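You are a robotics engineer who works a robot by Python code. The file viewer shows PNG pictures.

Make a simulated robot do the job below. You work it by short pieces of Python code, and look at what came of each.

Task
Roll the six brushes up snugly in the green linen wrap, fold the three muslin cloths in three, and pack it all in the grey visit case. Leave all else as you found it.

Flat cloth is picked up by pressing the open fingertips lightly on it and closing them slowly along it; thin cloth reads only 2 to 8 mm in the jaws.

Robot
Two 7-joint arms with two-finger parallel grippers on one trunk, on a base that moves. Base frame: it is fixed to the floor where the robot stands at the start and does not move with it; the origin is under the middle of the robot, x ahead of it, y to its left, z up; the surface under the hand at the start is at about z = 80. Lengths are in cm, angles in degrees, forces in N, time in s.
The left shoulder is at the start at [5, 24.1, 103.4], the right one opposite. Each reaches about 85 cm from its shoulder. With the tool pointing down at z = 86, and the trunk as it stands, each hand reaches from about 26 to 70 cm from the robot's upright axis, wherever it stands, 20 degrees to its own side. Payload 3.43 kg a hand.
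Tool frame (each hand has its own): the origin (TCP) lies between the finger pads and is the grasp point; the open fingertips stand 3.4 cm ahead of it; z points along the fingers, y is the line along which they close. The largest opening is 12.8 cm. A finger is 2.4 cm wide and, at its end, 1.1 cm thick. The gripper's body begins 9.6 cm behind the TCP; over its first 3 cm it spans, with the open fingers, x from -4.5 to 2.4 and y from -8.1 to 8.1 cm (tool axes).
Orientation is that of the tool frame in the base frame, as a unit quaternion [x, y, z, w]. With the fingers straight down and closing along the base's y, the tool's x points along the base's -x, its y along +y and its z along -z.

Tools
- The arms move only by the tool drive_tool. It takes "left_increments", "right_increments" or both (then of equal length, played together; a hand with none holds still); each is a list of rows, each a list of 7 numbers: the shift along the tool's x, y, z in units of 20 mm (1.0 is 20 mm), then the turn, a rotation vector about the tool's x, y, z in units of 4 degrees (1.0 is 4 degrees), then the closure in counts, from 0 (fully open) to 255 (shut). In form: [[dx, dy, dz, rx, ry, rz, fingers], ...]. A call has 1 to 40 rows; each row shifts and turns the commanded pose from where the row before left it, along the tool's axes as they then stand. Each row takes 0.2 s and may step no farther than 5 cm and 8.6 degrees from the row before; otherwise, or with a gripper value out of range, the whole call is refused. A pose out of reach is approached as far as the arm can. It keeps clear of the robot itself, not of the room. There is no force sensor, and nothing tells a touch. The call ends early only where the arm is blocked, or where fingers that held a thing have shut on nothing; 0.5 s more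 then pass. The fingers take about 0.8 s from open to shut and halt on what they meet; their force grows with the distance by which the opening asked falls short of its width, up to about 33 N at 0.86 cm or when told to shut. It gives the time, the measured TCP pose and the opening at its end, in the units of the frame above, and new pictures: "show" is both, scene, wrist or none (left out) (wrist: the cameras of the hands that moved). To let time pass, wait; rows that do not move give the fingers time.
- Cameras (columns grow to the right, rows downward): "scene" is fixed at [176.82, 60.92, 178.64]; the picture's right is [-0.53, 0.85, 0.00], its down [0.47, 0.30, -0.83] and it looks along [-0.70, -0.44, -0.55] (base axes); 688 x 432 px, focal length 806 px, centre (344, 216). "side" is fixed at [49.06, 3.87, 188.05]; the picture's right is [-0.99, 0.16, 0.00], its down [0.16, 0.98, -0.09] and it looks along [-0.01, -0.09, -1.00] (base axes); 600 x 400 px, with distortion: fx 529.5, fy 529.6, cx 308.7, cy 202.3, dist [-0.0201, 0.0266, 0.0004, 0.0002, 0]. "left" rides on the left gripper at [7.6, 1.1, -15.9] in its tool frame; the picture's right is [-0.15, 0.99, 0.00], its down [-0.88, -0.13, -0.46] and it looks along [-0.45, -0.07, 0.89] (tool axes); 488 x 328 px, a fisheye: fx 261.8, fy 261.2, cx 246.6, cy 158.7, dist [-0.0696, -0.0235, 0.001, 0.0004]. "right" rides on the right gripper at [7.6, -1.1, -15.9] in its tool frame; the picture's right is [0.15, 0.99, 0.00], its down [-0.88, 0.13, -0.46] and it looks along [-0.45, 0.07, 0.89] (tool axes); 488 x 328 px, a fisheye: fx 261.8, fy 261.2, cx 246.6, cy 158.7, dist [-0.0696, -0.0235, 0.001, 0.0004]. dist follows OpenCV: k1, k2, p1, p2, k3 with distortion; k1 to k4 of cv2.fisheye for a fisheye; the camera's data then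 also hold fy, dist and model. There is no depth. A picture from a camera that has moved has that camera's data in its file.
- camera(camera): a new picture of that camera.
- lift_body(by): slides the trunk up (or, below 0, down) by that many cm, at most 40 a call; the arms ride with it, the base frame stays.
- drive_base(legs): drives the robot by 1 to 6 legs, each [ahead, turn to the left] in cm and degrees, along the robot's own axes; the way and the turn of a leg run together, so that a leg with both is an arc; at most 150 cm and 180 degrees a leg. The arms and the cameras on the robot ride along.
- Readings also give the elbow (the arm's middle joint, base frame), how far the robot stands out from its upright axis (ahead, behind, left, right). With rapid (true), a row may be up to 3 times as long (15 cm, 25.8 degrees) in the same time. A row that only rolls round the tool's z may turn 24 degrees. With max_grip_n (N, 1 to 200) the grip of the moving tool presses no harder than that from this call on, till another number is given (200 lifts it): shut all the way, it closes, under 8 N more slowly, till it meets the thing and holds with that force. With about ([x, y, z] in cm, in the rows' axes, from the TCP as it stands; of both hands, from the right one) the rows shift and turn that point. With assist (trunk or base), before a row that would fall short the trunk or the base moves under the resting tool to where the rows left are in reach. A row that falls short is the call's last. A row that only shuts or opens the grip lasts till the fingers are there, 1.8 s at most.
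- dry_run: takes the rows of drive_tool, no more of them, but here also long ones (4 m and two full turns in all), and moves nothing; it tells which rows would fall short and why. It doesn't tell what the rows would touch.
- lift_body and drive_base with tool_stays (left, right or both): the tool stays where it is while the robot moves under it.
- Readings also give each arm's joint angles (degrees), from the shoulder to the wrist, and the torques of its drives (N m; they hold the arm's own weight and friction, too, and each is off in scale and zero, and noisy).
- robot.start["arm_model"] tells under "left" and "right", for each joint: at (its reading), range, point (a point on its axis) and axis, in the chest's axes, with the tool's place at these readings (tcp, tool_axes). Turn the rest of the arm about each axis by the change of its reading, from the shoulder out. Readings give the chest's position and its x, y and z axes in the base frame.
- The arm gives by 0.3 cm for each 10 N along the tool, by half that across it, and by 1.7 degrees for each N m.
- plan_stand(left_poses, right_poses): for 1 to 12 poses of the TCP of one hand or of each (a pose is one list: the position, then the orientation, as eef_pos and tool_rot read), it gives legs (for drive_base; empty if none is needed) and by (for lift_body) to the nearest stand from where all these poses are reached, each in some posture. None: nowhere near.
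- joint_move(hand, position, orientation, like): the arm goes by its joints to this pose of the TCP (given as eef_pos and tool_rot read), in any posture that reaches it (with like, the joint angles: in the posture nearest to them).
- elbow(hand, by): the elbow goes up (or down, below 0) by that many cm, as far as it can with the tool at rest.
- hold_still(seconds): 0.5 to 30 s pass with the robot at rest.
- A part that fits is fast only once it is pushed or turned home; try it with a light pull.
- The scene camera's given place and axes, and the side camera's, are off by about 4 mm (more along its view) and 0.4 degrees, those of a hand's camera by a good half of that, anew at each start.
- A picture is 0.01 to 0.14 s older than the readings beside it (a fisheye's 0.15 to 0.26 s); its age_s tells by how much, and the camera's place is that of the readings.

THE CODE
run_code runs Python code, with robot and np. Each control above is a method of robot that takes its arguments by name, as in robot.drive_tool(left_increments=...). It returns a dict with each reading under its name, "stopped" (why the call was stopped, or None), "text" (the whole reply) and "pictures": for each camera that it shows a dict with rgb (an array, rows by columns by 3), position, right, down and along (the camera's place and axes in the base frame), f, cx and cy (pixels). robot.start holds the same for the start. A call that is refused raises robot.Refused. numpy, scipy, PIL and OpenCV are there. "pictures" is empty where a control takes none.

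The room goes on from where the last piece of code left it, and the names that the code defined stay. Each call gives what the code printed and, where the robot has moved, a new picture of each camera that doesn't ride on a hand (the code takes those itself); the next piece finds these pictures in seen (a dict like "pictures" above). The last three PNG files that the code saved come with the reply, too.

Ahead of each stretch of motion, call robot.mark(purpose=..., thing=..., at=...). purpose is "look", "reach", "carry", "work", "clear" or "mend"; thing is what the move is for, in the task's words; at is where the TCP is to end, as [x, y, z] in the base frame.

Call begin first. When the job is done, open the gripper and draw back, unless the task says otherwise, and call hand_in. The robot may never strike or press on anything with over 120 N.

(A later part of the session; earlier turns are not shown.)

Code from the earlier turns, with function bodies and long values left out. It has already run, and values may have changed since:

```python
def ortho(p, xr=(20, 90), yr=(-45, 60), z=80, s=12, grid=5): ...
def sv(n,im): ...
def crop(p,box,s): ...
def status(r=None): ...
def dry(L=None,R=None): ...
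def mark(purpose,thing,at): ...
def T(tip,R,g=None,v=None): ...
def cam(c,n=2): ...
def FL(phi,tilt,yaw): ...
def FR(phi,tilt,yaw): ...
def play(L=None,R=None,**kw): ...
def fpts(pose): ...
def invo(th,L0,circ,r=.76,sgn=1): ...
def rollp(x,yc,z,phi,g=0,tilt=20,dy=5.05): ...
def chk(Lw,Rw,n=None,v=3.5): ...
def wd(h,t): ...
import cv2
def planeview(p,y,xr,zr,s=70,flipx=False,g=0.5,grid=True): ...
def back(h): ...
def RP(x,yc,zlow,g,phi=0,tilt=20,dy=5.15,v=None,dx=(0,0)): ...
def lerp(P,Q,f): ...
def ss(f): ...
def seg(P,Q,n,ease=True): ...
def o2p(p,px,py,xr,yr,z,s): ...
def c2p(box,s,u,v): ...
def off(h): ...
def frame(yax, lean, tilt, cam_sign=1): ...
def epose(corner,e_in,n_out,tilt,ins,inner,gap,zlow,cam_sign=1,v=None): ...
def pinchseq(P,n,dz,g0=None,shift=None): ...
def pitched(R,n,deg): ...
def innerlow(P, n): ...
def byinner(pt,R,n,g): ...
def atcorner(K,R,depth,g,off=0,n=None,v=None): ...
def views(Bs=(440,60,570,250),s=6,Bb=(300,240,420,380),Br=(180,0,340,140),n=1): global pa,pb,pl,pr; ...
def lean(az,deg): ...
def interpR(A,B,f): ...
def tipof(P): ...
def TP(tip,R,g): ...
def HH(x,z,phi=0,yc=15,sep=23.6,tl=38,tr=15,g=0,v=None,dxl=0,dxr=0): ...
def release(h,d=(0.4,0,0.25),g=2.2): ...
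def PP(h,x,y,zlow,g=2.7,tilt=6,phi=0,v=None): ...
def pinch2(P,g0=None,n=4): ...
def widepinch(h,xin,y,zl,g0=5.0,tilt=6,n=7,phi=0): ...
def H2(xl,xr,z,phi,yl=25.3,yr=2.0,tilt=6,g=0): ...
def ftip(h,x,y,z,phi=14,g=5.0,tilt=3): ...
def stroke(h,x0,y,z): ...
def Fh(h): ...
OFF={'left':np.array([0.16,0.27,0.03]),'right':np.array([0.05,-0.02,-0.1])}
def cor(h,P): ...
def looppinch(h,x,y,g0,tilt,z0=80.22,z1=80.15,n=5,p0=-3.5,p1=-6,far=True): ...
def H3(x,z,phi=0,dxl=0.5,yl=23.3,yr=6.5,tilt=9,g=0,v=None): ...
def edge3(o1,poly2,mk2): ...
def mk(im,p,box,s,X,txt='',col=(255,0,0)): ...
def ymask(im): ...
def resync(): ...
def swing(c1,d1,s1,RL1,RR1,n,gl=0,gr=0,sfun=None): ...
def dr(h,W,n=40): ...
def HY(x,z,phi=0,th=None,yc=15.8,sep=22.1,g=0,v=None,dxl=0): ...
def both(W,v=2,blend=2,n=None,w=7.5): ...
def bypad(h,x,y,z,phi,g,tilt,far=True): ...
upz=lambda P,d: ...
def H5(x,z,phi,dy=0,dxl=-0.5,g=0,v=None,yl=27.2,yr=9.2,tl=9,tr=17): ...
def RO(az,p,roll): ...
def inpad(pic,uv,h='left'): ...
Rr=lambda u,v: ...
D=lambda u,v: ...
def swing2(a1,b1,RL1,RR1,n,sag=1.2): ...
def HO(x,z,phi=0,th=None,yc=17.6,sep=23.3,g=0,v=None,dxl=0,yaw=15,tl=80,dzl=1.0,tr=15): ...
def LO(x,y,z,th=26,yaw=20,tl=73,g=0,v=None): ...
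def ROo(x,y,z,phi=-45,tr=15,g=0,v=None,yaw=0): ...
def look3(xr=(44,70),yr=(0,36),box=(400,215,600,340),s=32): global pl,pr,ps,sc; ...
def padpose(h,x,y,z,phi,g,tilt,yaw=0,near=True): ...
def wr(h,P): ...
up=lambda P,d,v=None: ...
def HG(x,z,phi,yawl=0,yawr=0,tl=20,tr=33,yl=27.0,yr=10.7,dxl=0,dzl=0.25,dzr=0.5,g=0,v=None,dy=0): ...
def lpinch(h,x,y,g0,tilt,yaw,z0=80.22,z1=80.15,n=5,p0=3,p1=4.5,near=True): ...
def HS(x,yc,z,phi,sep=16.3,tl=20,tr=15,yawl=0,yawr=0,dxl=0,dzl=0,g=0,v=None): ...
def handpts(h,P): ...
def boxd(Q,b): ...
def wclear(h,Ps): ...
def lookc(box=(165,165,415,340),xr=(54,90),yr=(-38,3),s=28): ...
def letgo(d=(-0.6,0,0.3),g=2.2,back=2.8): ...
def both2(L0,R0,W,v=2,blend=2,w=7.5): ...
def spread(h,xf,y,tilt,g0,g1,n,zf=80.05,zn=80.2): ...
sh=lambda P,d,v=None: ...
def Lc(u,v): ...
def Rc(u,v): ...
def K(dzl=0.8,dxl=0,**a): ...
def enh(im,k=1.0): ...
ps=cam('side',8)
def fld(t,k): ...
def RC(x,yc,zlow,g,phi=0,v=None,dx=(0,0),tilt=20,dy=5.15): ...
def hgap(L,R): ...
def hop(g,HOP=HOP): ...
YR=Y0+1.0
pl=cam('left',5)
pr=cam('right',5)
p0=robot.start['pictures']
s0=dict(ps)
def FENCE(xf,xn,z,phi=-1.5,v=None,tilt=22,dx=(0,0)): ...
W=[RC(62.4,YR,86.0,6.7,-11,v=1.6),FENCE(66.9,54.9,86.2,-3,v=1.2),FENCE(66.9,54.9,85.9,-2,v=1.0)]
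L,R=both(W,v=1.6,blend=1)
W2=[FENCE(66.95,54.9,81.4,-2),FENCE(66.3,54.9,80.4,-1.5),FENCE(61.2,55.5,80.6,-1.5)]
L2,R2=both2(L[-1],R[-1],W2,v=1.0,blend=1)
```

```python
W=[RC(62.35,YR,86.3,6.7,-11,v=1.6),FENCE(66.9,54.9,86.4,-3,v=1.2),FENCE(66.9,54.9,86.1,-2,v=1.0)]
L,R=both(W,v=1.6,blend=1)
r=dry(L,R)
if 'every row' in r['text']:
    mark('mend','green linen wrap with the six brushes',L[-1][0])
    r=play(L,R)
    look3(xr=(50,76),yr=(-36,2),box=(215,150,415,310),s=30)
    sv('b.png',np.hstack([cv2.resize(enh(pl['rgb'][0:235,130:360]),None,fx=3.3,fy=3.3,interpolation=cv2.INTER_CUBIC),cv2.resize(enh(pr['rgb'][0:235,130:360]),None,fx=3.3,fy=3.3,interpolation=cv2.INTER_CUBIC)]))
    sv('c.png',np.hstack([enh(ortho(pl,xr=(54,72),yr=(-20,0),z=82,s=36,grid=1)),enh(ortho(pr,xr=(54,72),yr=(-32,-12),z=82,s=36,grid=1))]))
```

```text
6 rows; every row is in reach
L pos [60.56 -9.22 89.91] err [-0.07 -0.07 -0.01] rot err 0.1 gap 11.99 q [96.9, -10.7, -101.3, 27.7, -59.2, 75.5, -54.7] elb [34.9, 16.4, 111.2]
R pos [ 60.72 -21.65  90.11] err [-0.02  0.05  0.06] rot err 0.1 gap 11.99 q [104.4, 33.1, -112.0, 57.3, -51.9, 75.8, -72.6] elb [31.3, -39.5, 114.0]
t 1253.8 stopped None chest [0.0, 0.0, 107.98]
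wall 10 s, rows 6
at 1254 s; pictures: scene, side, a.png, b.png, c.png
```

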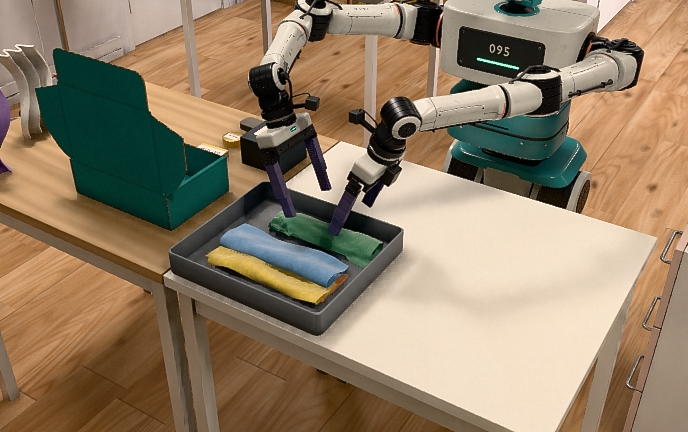

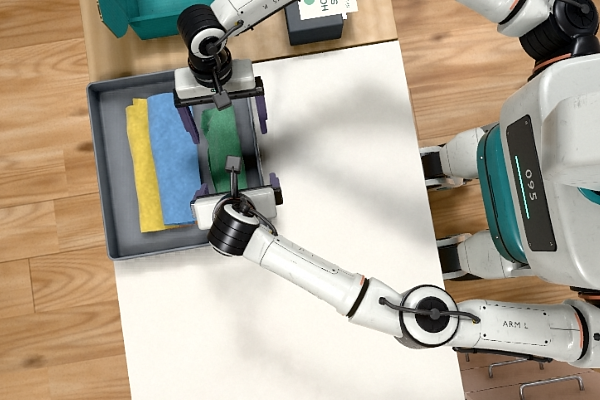

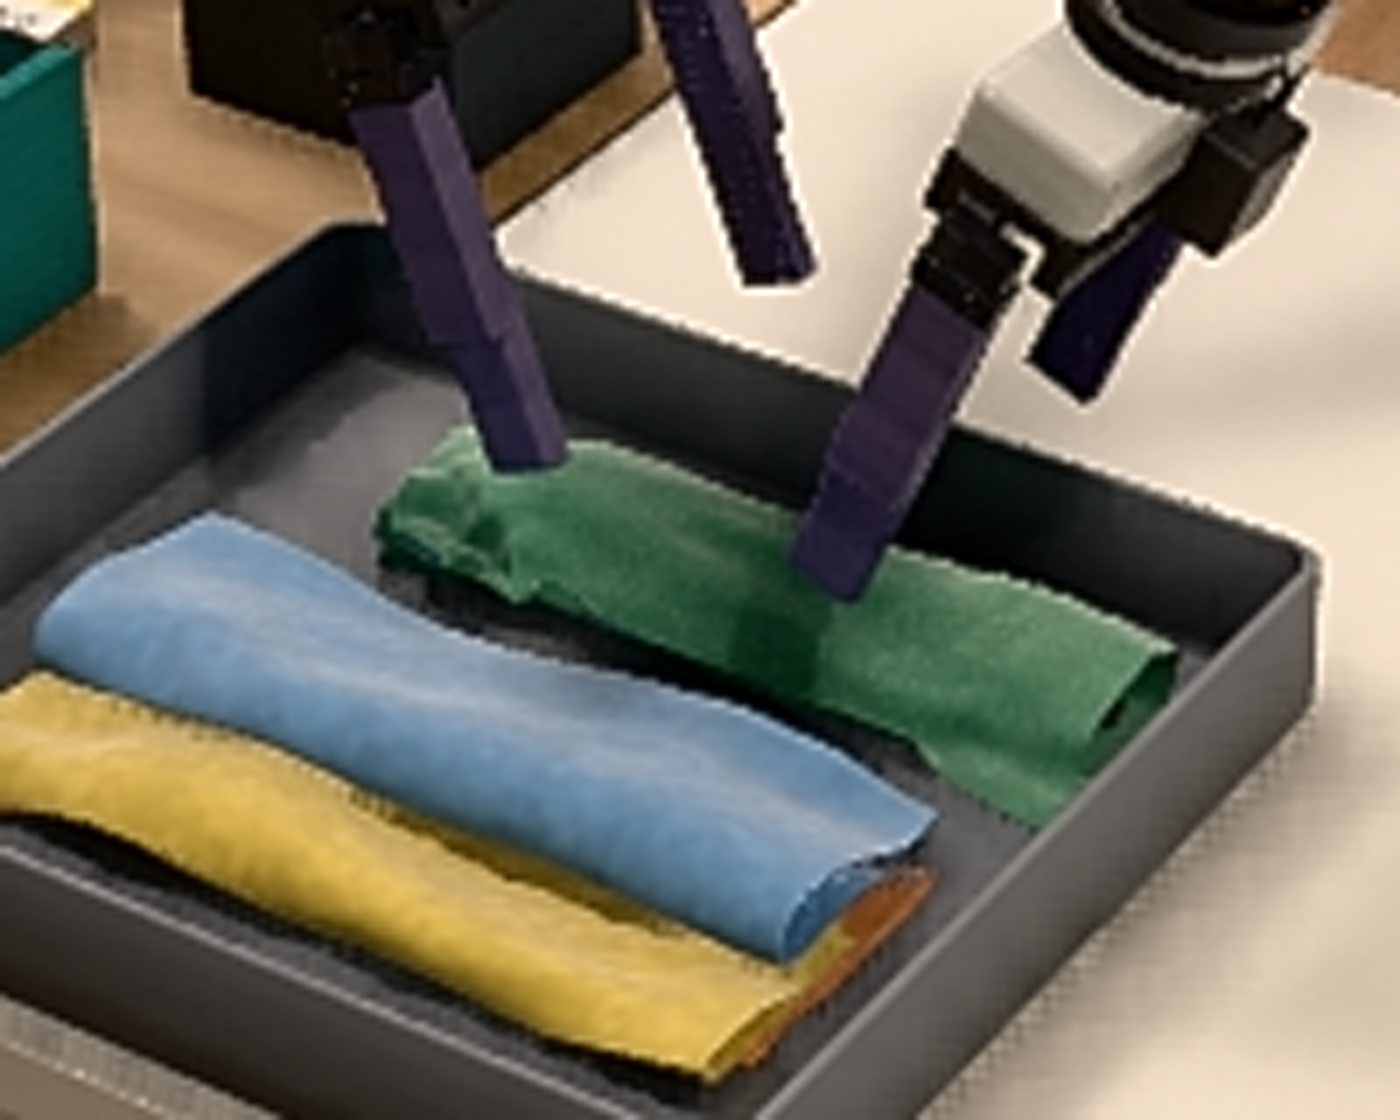

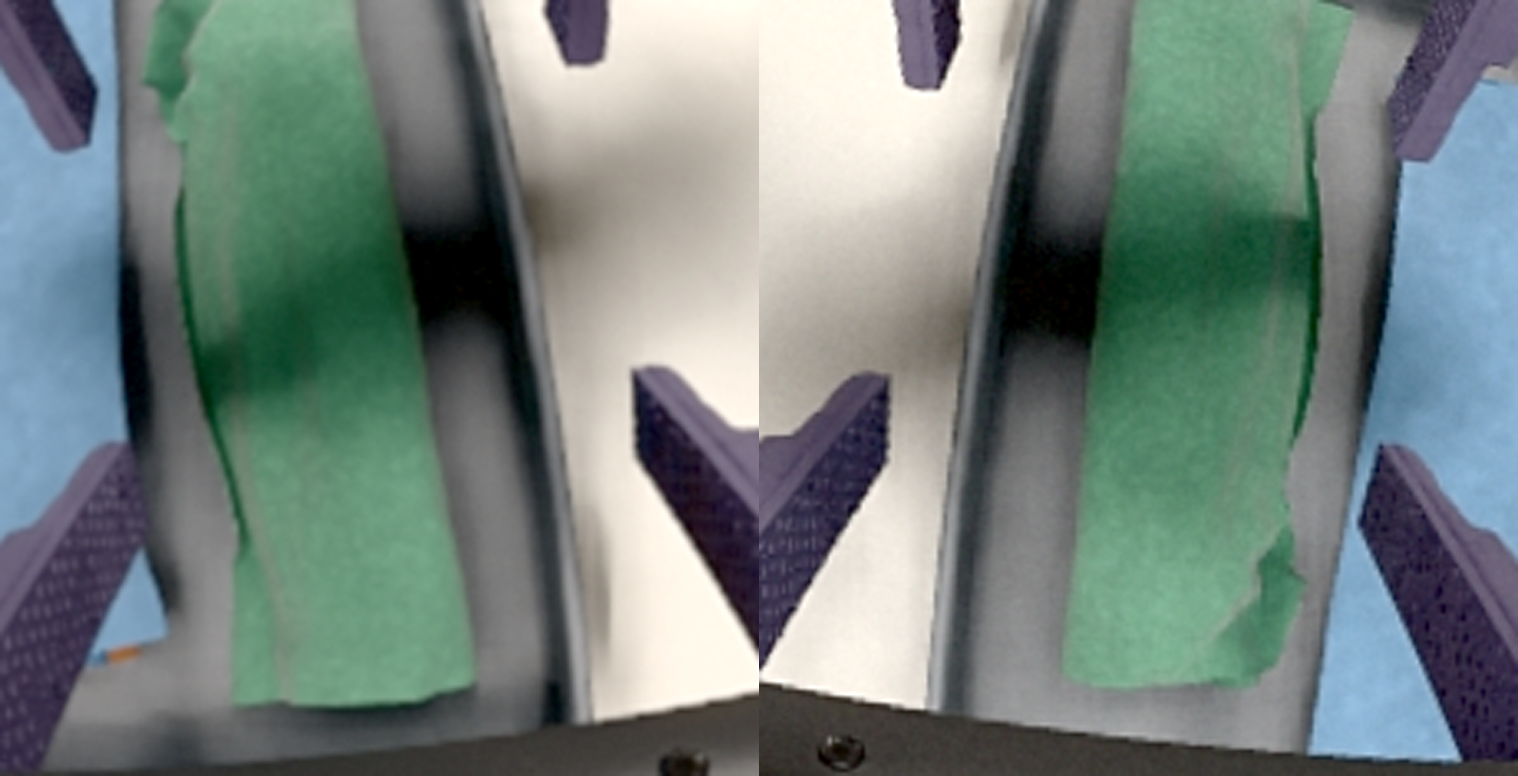

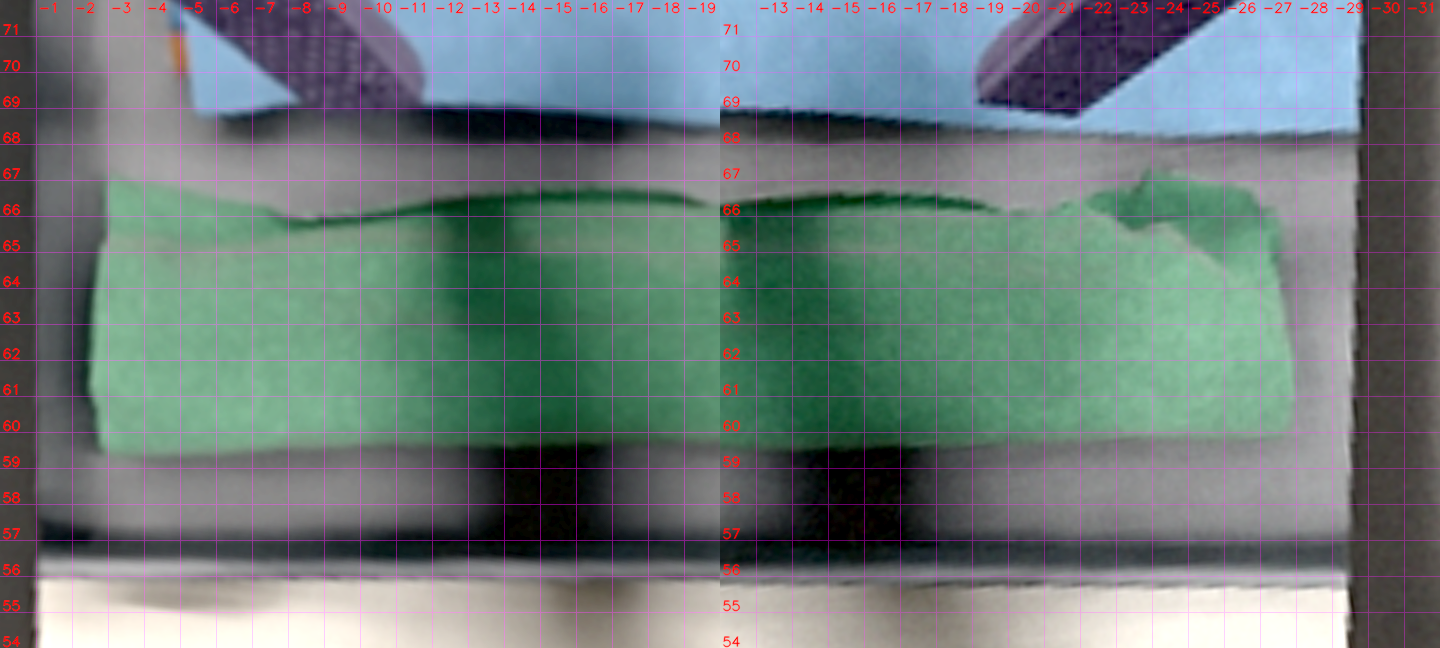

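```python
d=(0.08,-0.08)
W2=[FENCE(66.85,54.9,81.5,-2,v=1.6,dx=d),FENCE(66.5,54.9,80.45,-1.5,v=0.7,dx=d),FENCE(63.6,55.0,80.55,-1.5,v=0.55),FENCE(61.4,55.45,80.6,-1.5,v=0.45)]
L,R=both(W2,v=1.0,blend=1)
a,b=FENCE(61.4,55.45,80.62,-1.5); L.append(a); R.append(b)
print(wclear('left',L),wclear('right',R),max(wr('left',P) for P in L))
print([round(float(fpts(P)[np.argsort(fpts(P)[:,0])[4:],2].min()+OFF['left'][2]),2) for P in L])
r=dry(L,R)
if 'every row' in r['text']:
    mark('mend','green linen wrap with the six brushes',L[-1][0])
    r=play(L,R)
    look3(xr=(50,76),yr=(-36,2),box=(215,150,415,310),s=30)
    sv('b.png',np.hstack([cv2.resize(enh(pl['rgb'][0:235,130:360]),None,fx=3.3,fy=3.3,interpolation=cv2.INTER_CUBIC),cv2.resize(enh(pr['rgb'][0:235,130:360]),None,fx=3.3,fy=3.3,interpolation=cv2.INTER_CUBIC)]))
    sv('c.png',np.hstack([enh(ortho(pl,xr=(54,72),yr=(-20,0),z=82,s=36,grid=1)),enh(ortho(pr,xr=(54,72),yr=(-32,-12),z=82,s=36,grid=1))]))
```

```text
(np.float64(0.74), 11, np.float64(80.45)) (np.float64(0.74), 10, np.float64(80.45)) 60.1
[85.85, 84.38, 82.91, 81.73, 81.06, 80.79, 80.79, 80.8, 80.8, 80.79, 80.78, 80.8]
12 rows; every row is in reach
L pos [58.23 -9.19 84.29] err [ 0.05 -0.04 -0.01] rot err 0.4 gap 8.69 q [93.4, -4.3, -103.6, 43.3, -62.3, 66.8, -48.2] elb [35.7, 19.9, 109.4]
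R pos [ 58.29 -21.72  84.5 ] err [-0.   -0.02  0.07] rot err 0.1 gap 8.71 q [101.7, 37.4, -115.2, 66.9, -53.3, 67.5, -70.9] elb [30.4, -41.5, 112.4]
t 1257.1 stopped None chest [0.0, 0.0, 108.02]
wall 27 s, rows 12
at 1259 s; pictures: scene, side, a.png, b.png, c.png
```

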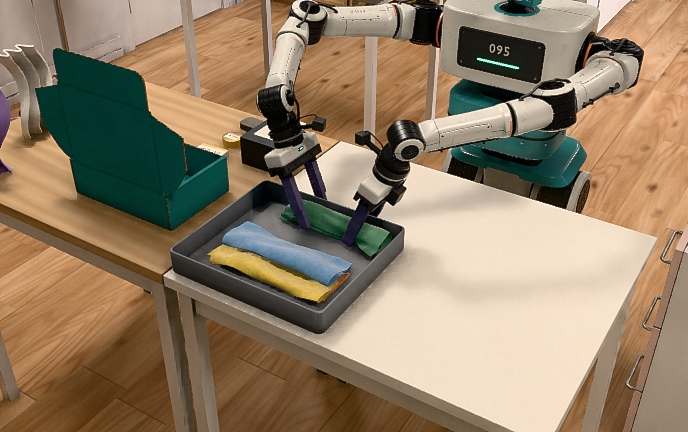

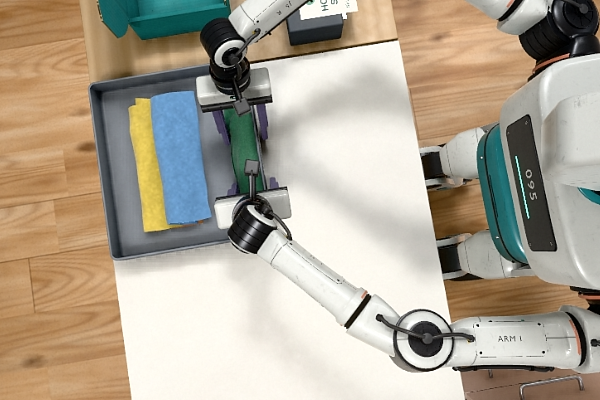

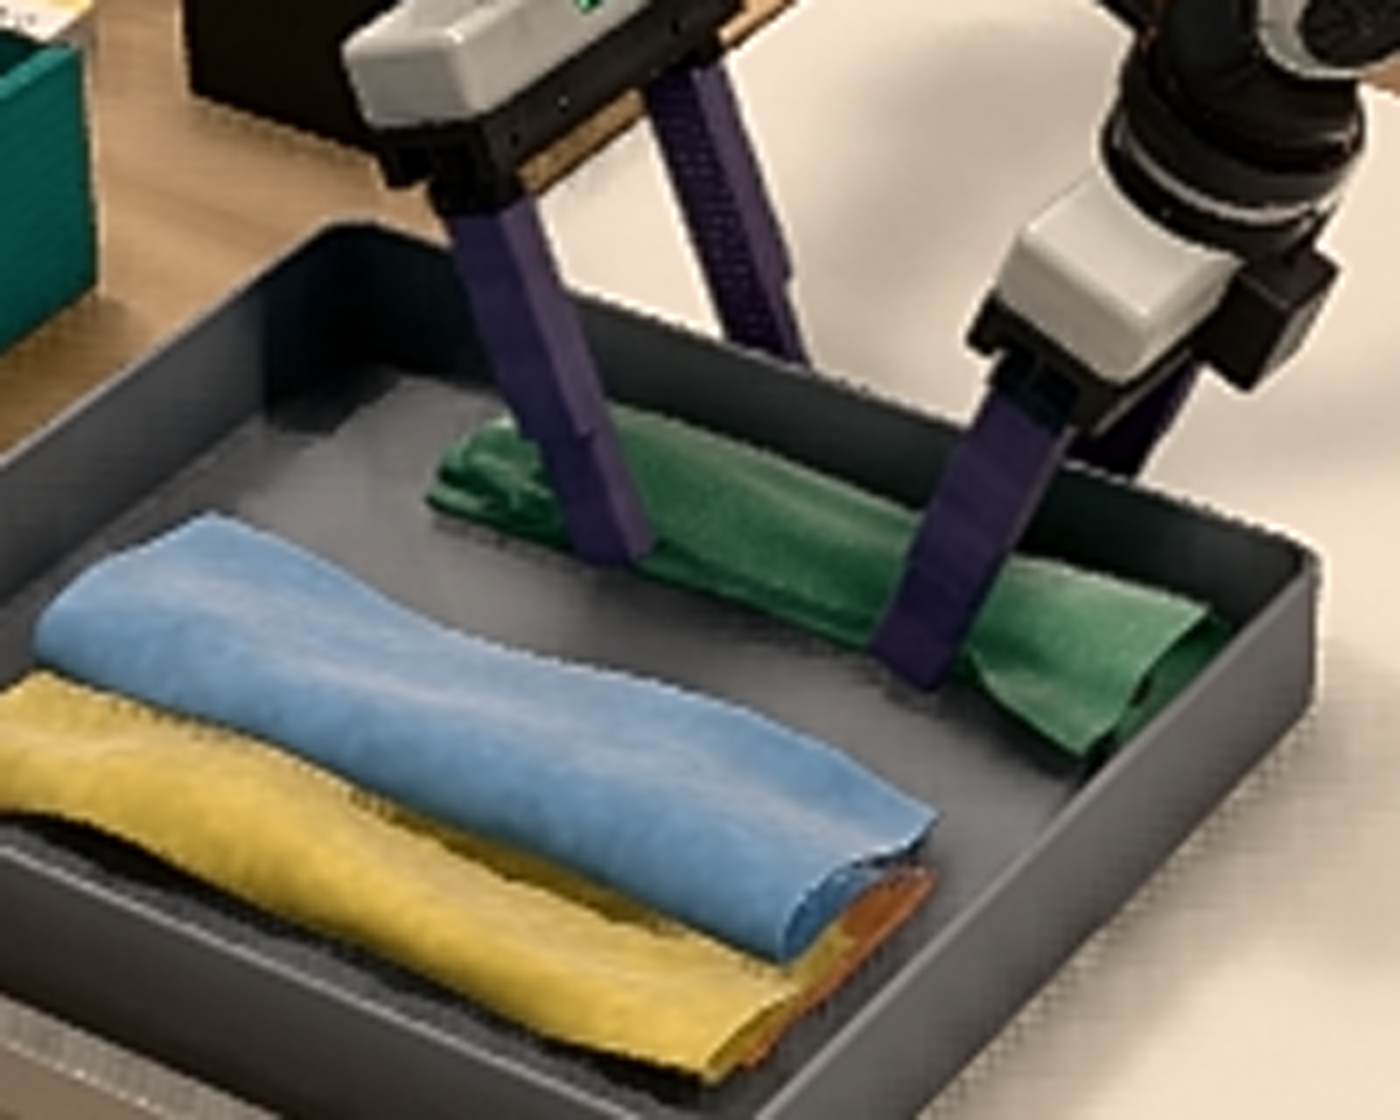

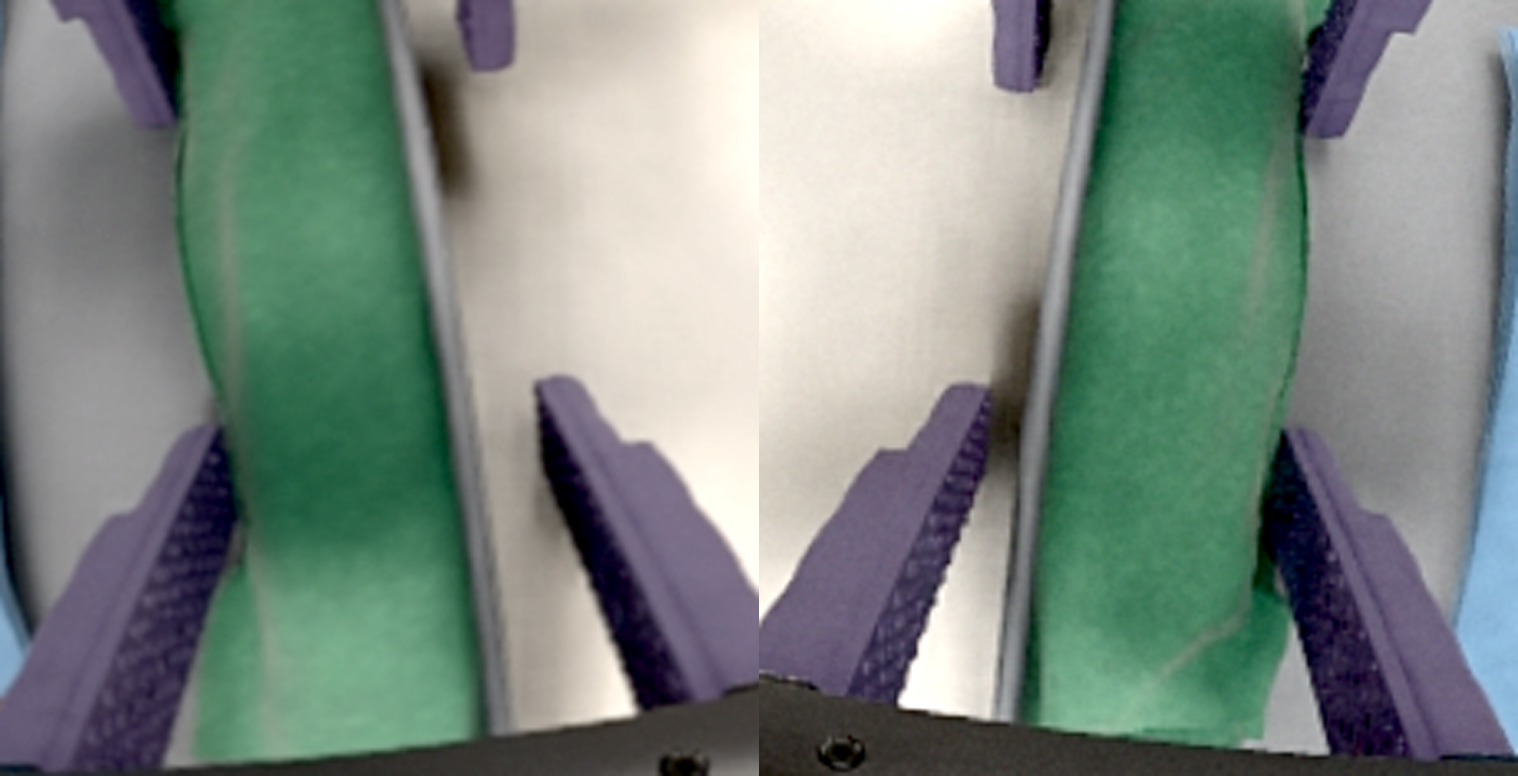

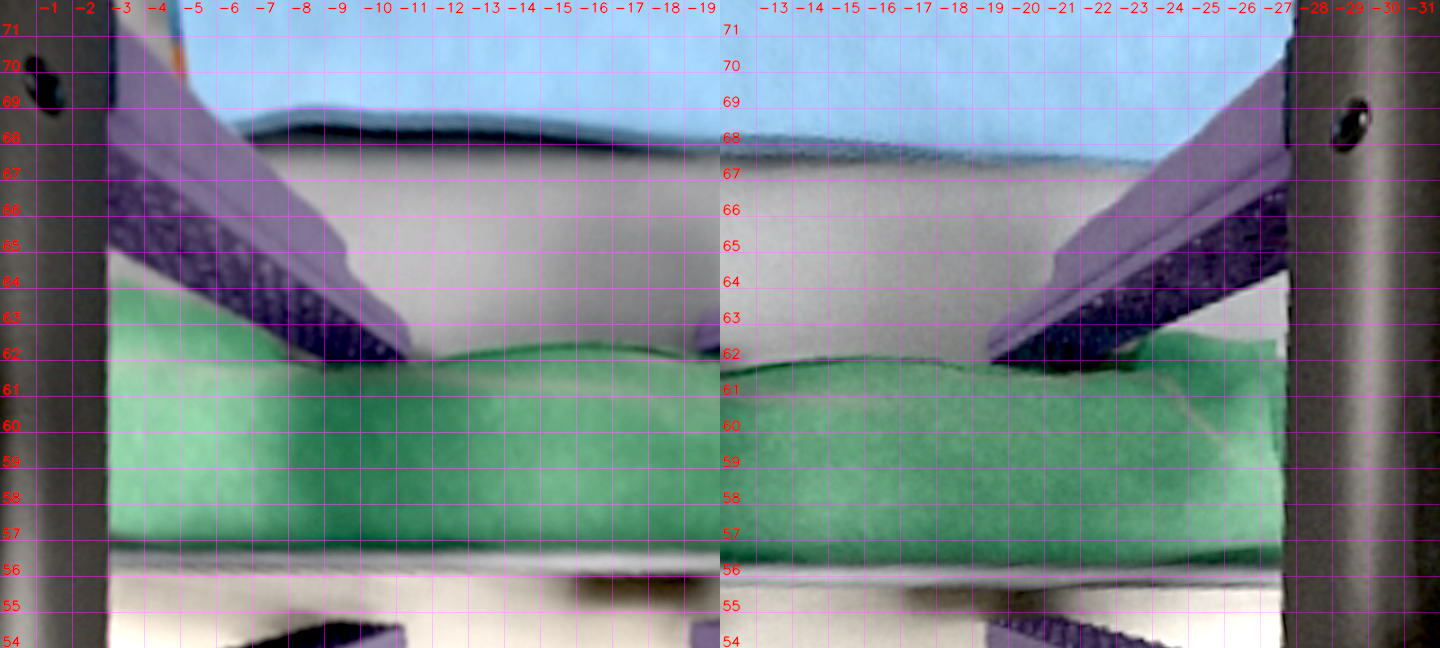

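```python
r=robot.hold_still(seconds=0.5); ST=r; status(r)
def lookr():
    look3(xr=(50,76),yr=(-36,2),box=(215,150,415,310),s=30)
    sv('b.png',np.hstack([cv2.resize(enh(pl['rgb'][0:235,130:360]),None,fx=3.3,fy=3.3,interpolation=cv2.INTER_CUBIC),cv2.resize(enh(pr['rgb'][0:235,130:360]),None,fx=3.3,fy=3.3,interpolation=cv2.INTER_CUBIC)]))
    sv('c.png',np.hstack([enh(ortho(pl,xr=(52,70),yr=(-20,0),z=82,s=36,grid=1)),enh(ortho(pr,xr=(52,70),yr=(-32,-12),z=82,s=36,grid=1))]))
lookr()
```

```text
L pos [58.21 -9.18 84.28] err [ 0.03 -0.03 -0.02] rot err 0.2 gap 6.05 q [93.5, -4.0, -103.7, 44.1, -62.5, 66.3, -47.7] elb [35.8, 20.0, 109.4]
R pos [ 58.28 -21.69  84.46] err [-0.01  0.01  0.03] rot err 0.2 gap 6.07 q [101.7, 37.4, -115.2, 66.9, -53.5, 67.5, -70.7] elb [30.4, -41.5, 112.4]
t 1259.6 stopped None chest [0.0, 0.0, 108.02]
at 1260 s; pictures: scene, side, a.png, b.png, c.png
```

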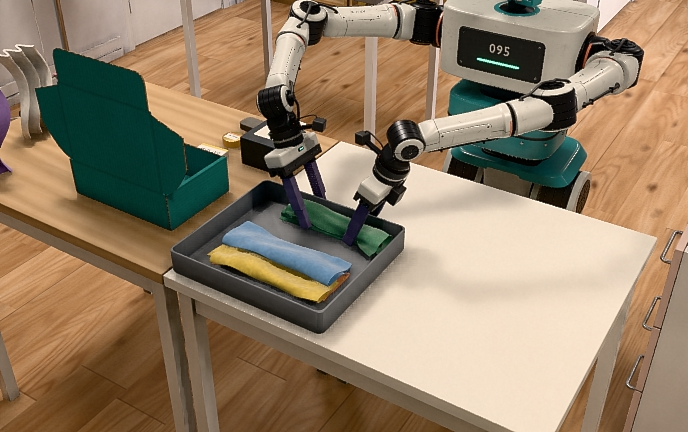

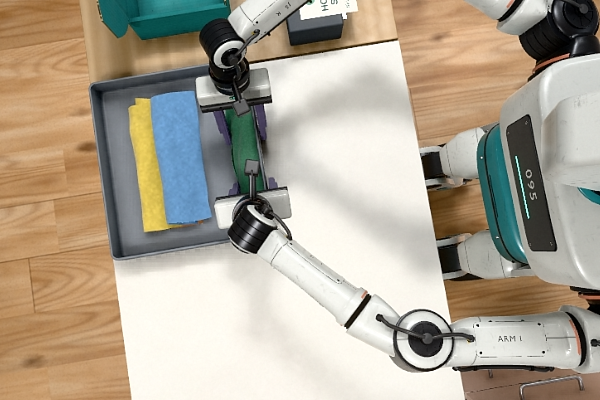

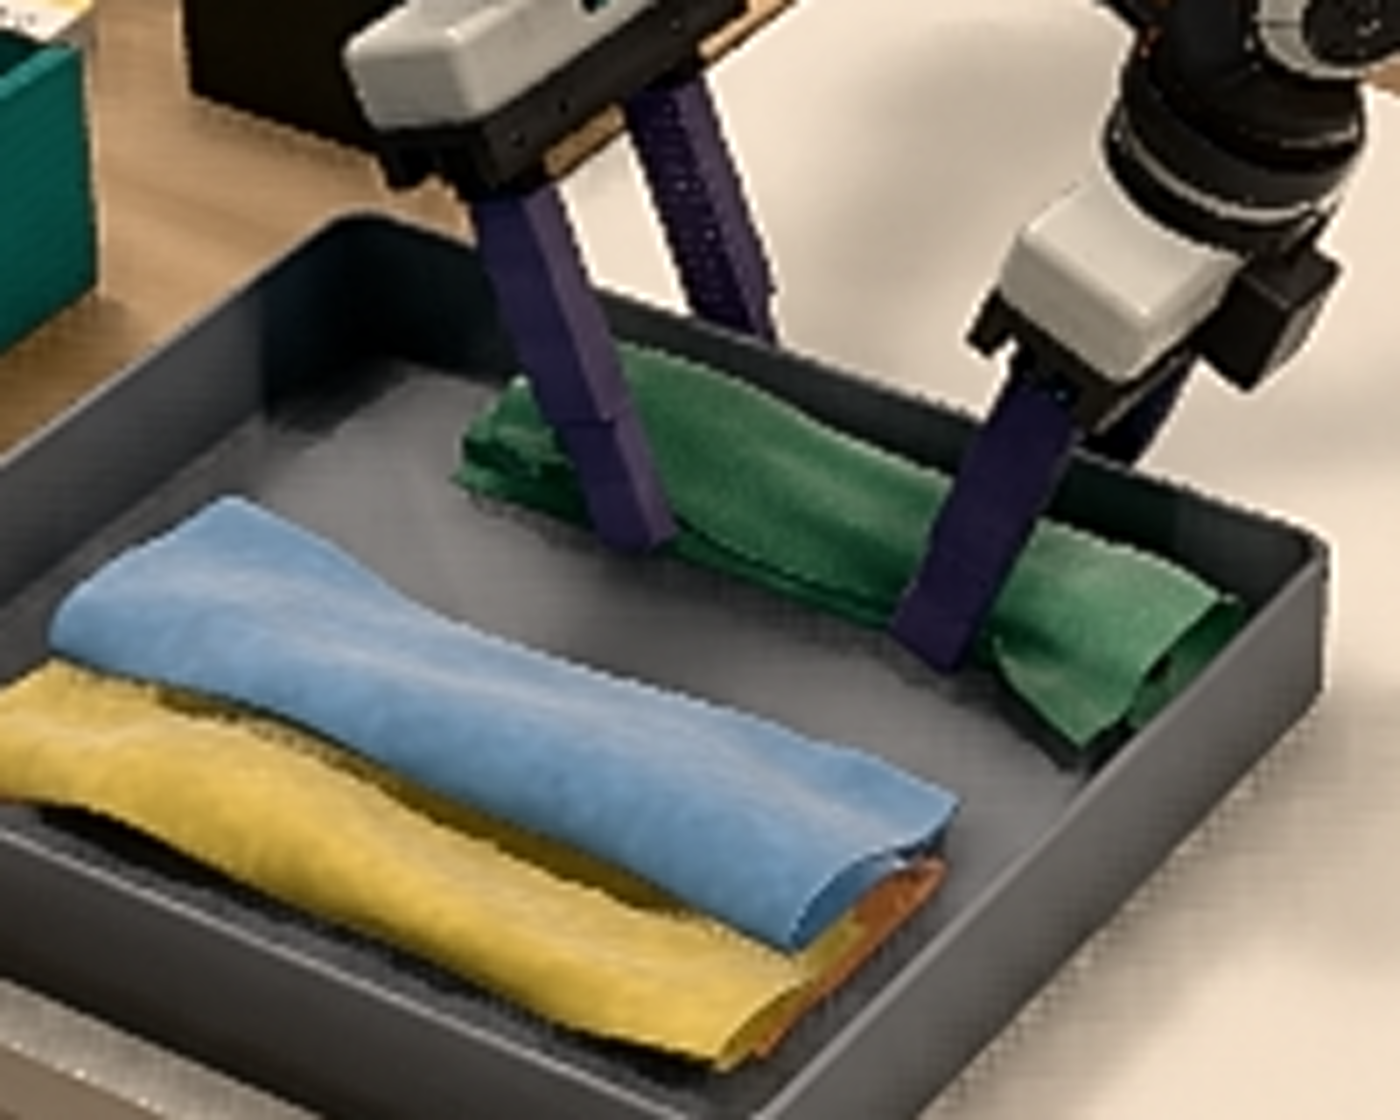

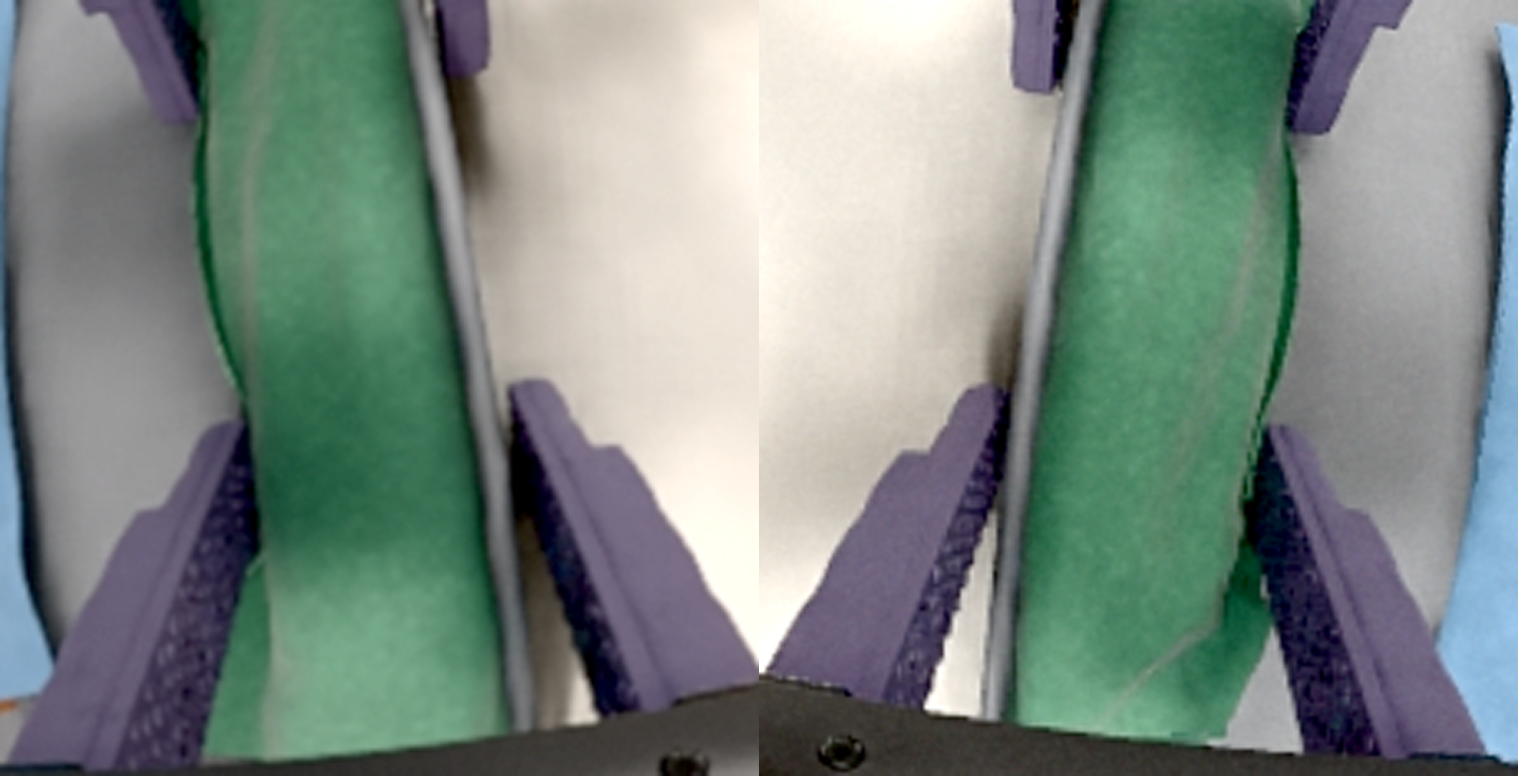

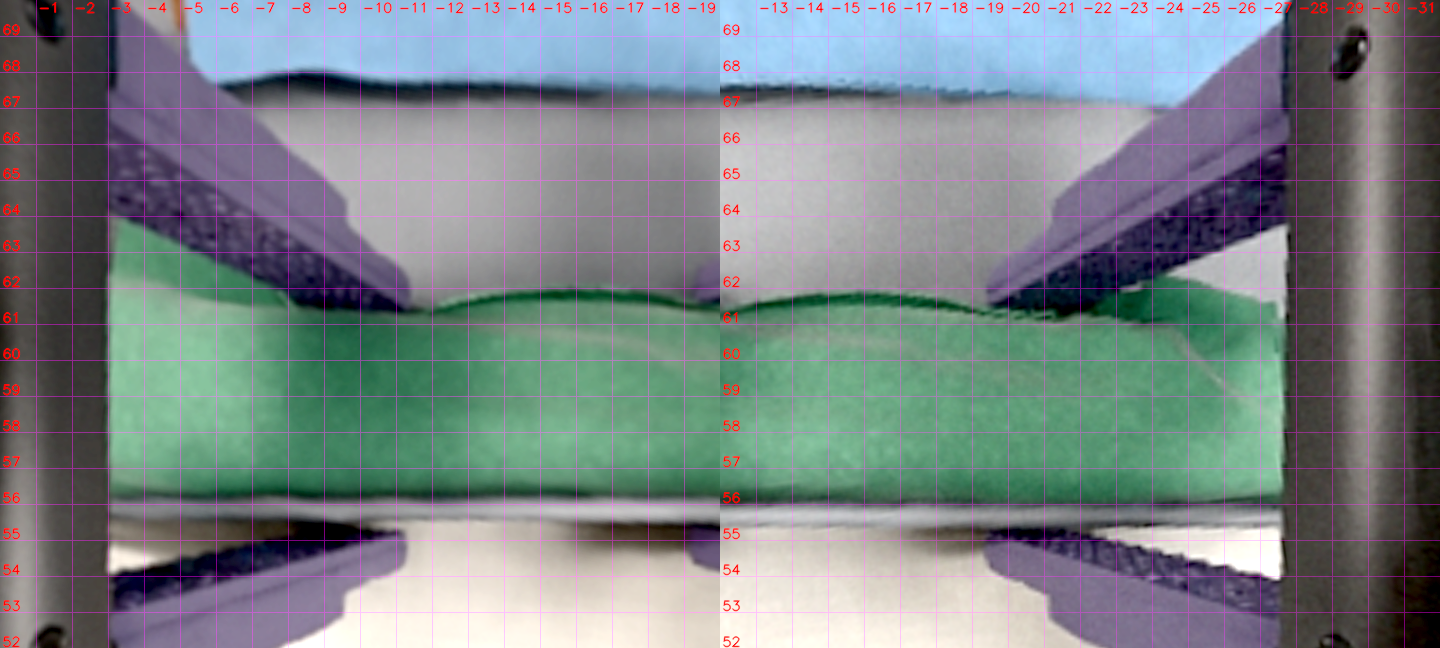

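```python
L=[];R=[]
for xf,xn,z in [(61.7,55.2,80.62),(62.1,55.0,80.64),(62.6,54.8,80.66),(63.2,54.6,80.7),(63.8,54.5,80.8),(64.2,54.5,81.1)]:
    a,b=FENCE(xf,xn,z,-1.5); L.append(a);R.append(b)
L2,R2=both2(L[-1],R[-1],[FENCE(64.6,54.2,83.5,-2,v=1.2),FENCE(64.6,53.8,87.5,-3,v=1.8)],v=1.4,blend=1)
L+=L2;R+=R2
print(wclear('left',L),wclear('right',R),max(wr('left',P) for P in L))
r=dry(L,R)
if 'every row' in r['text']:
    mark('clear','green linen wrap with the six brushes',L[-1][0])
    r=play(L,R)
    lookr()
```

```text
(np.float64(0.99), 0, np.float64(80.6)) (np.float64(0.99), 0, np.float64(80.6)) 58.8
12 rows; every row is in reach
L pos [58.9  -9.15 91.36] err [ 0.02 -0.   -0.05] rot err 0.2 gap 10.86 q [100.6, -4.9, -102.8, 41.6, -58.8, 71.8, -48.0] elb [35.3, 19.5, 113.2]
R pos [ 58.98 -21.69  91.55] err [-0.01  0.01  0.01] rot err 0.3 gap 10.86 q [107.6, 37.0, -112.4, 65.2, -53.1, 74.5, -69.0] elb [29.9, -41.3, 115.1]
t 1263.0 stopped None chest [0.01, 0.0, 108.0]
wall 18 s, rows 12
at 1263 s; pictures: scene, side, a.png, b.png, c.png
```

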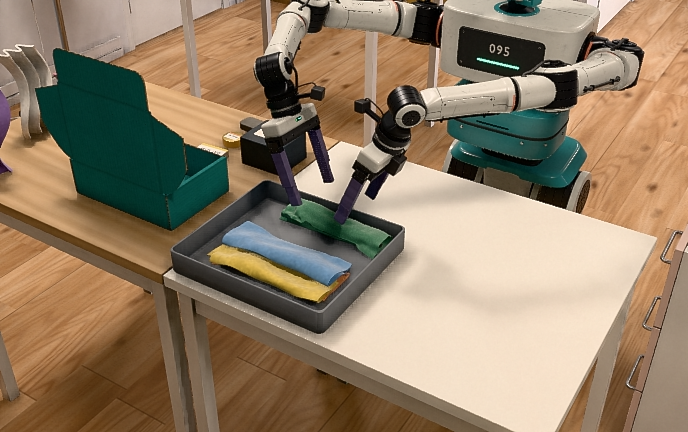

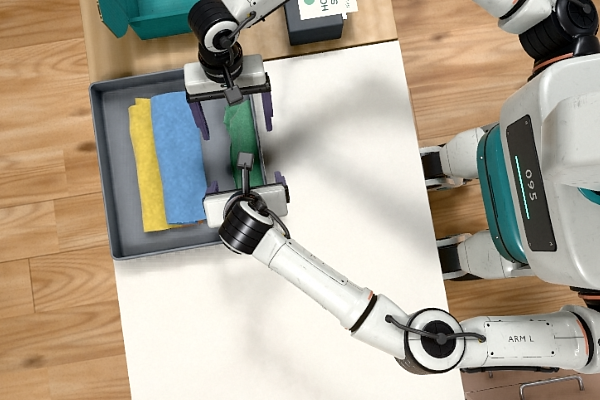

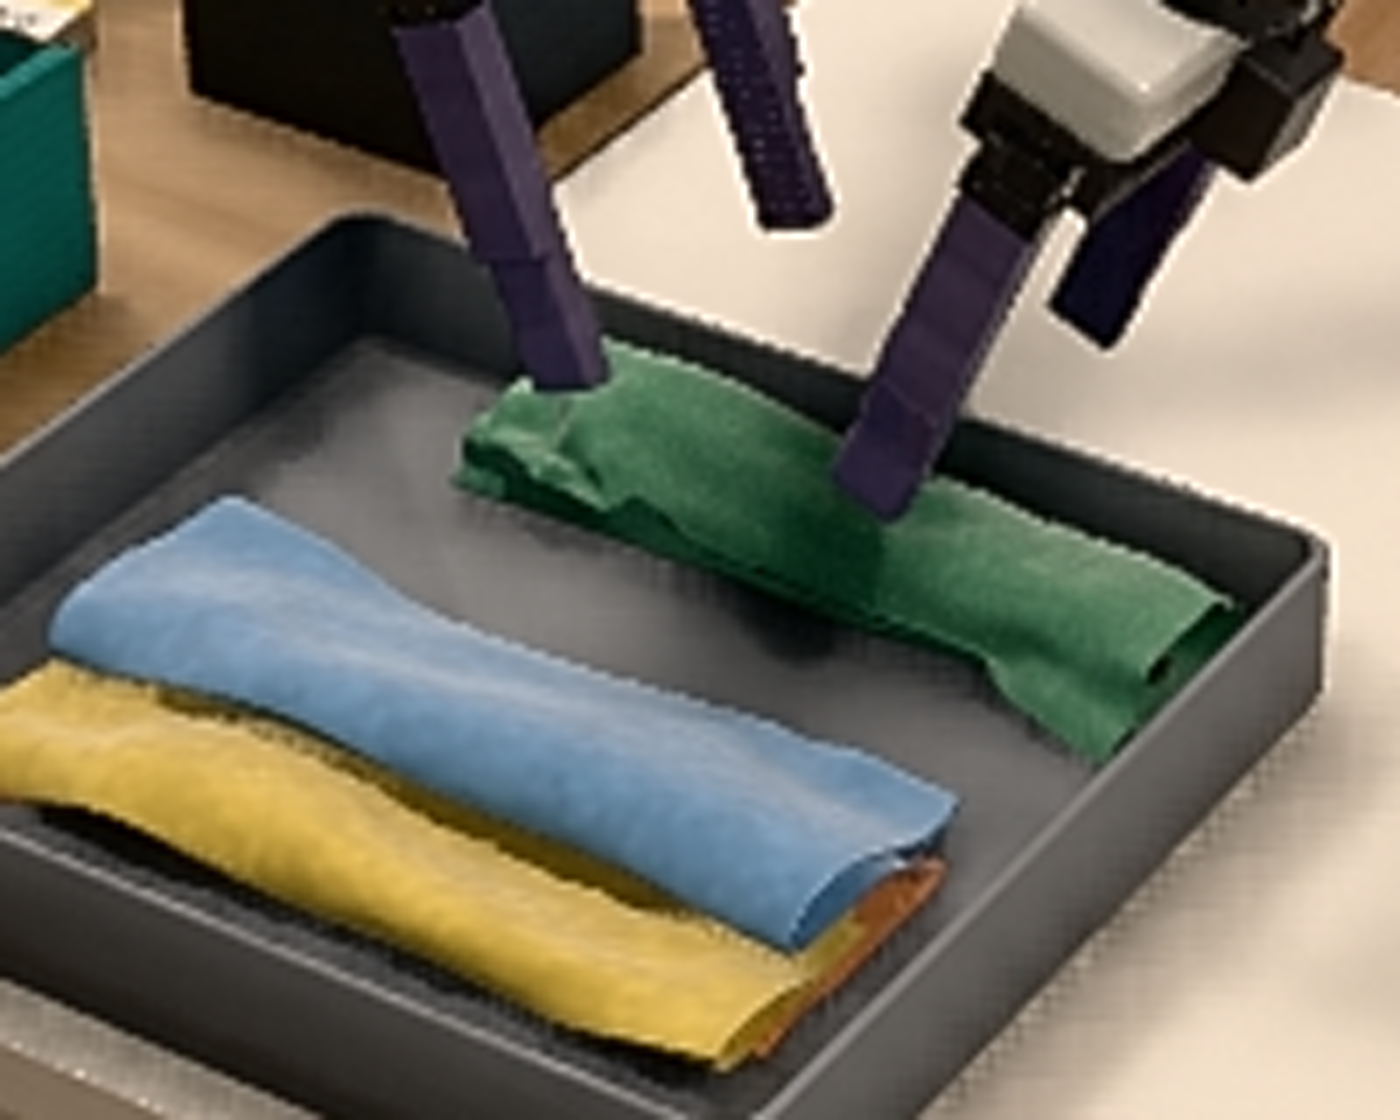

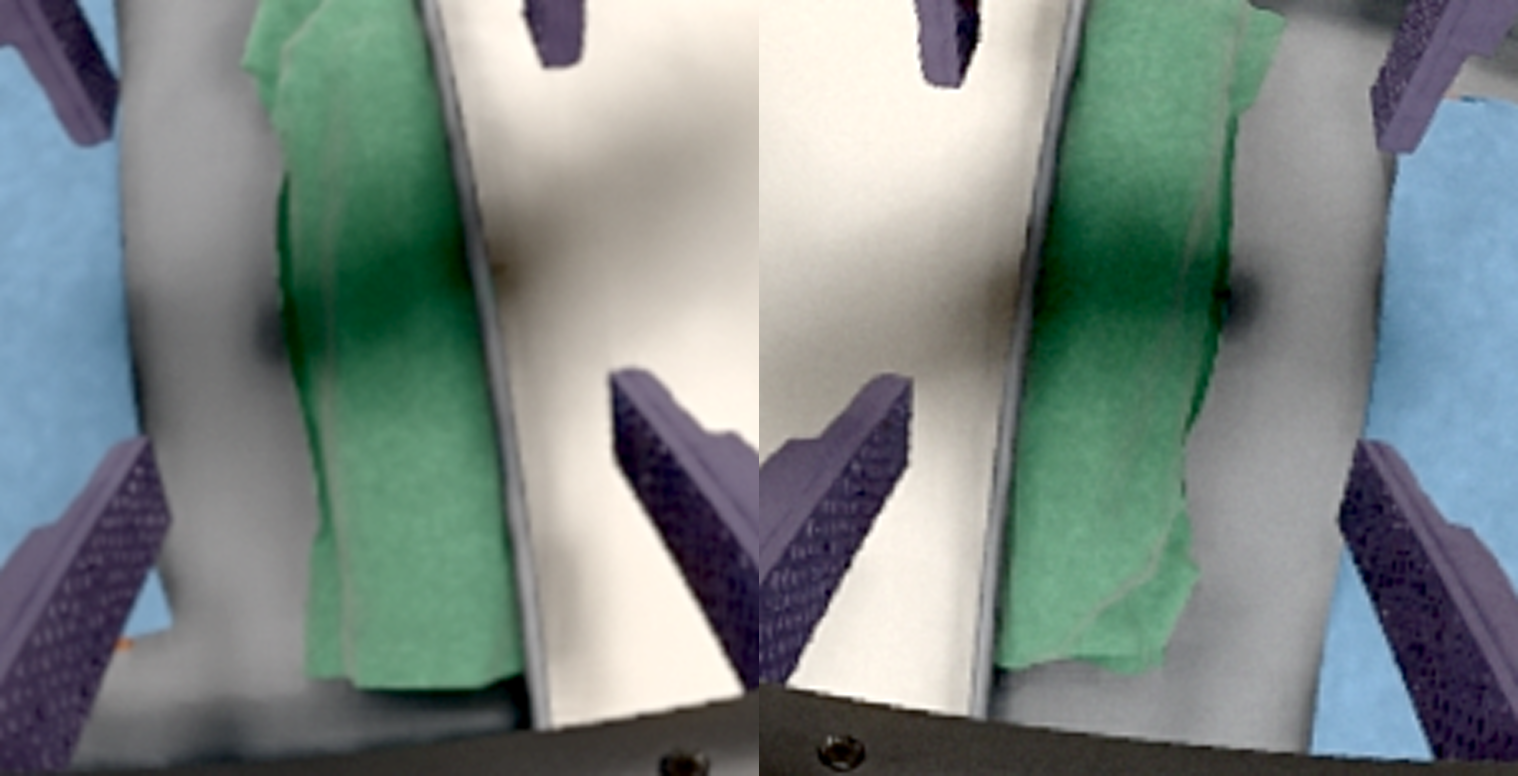

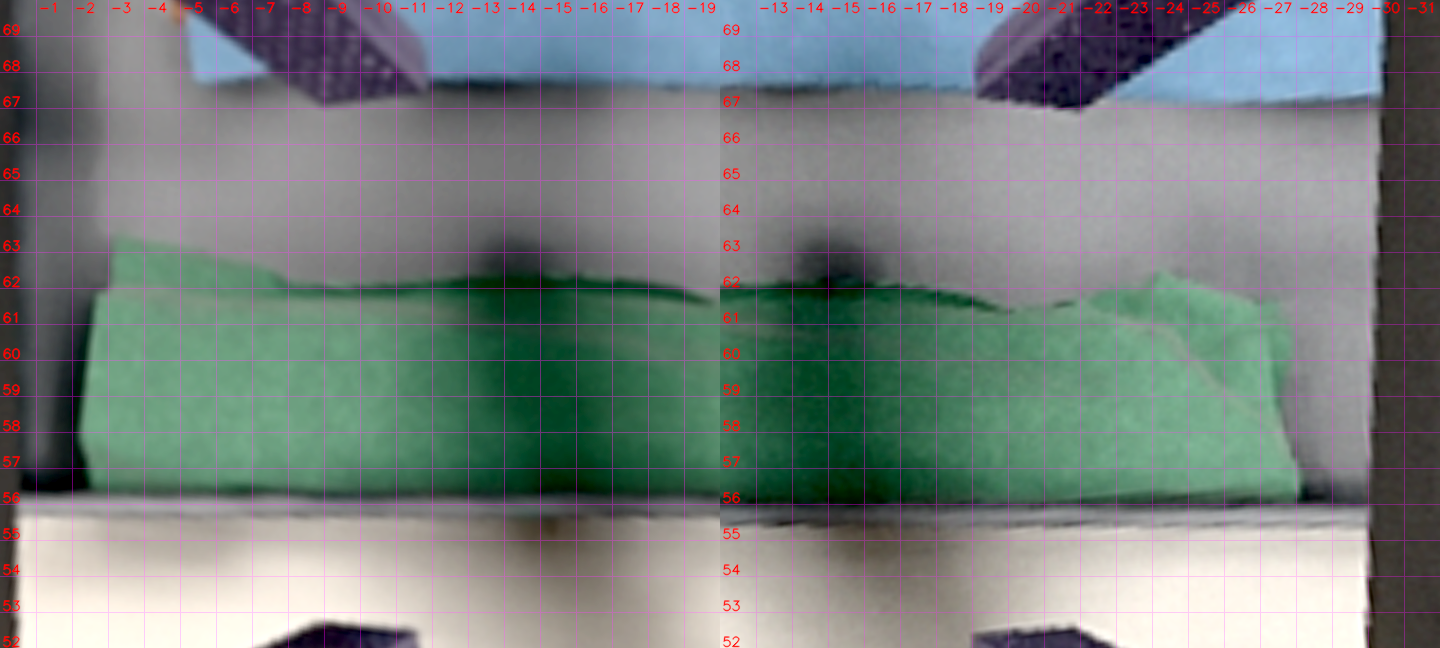

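```python
Lw=[T((56,-6,95),FL(-3,20,0),12.0),T((43,16,101),FL(0,10,0),12.8)]
Rw=[T((56,-21.5,95),FR(-3,20,0),12.0),T((40,-24,101),FR(0,10,0),12.8)]
L,R=both(list(zip(Lw,Rw)),v=3.2,blend=2.5)
print(wclear('left',L),wclear('right',R),hgap(L,R))
r=dry(L,R)
if 'every row' in r['text']:
    mark('clear','grey visit case',L[-1][0])
    r=play(L,R,max_grip_n=200)
    r=robot.hold_still(seconds=2); ST=r
    ps=cam('side',6); sc=cam('scene',6)
    sv('a.png',crop(sc,(160,165,420,340),5))
    sv('b.png',ortho(ps,xr=(53,90),yr=(-38,3),z=82,s=28,grid=1))
    sv('c.png',enh(crop(sc,(270,190,405,290),10)))
```

```text
(np.float64(3.84), 0, np.float64(87.95)) (np.float64(3.68), 0, np.float64(87.8)) 6.19
14 rows; every row is in reach
L pos [ 43.03  16.62 104.34] err [ 0.03  0.03 -0.01] rot err 0.3 gap 12.56 q [127.4, 42.5, -103.6, 98.2, -55.7, 90.5, -35.4] elb [24.5, 43.6, 122.2]
R pos [ 40.02 -24.48 104.42] err [0.02 0.11 0.07] rot err 0.3 gap 12.77 q [137.6, 55.4, -113.3, 104.7, -54.2, 92.8, -42.7] elb [18.5, -48.6, 121.5]
t 1266.3 stopped None chest [0.01, 0.0, 107.94]
wall 3 s, rows 14
at 1268 s; pictures: scene, side, a.png, b.png, c.png
```

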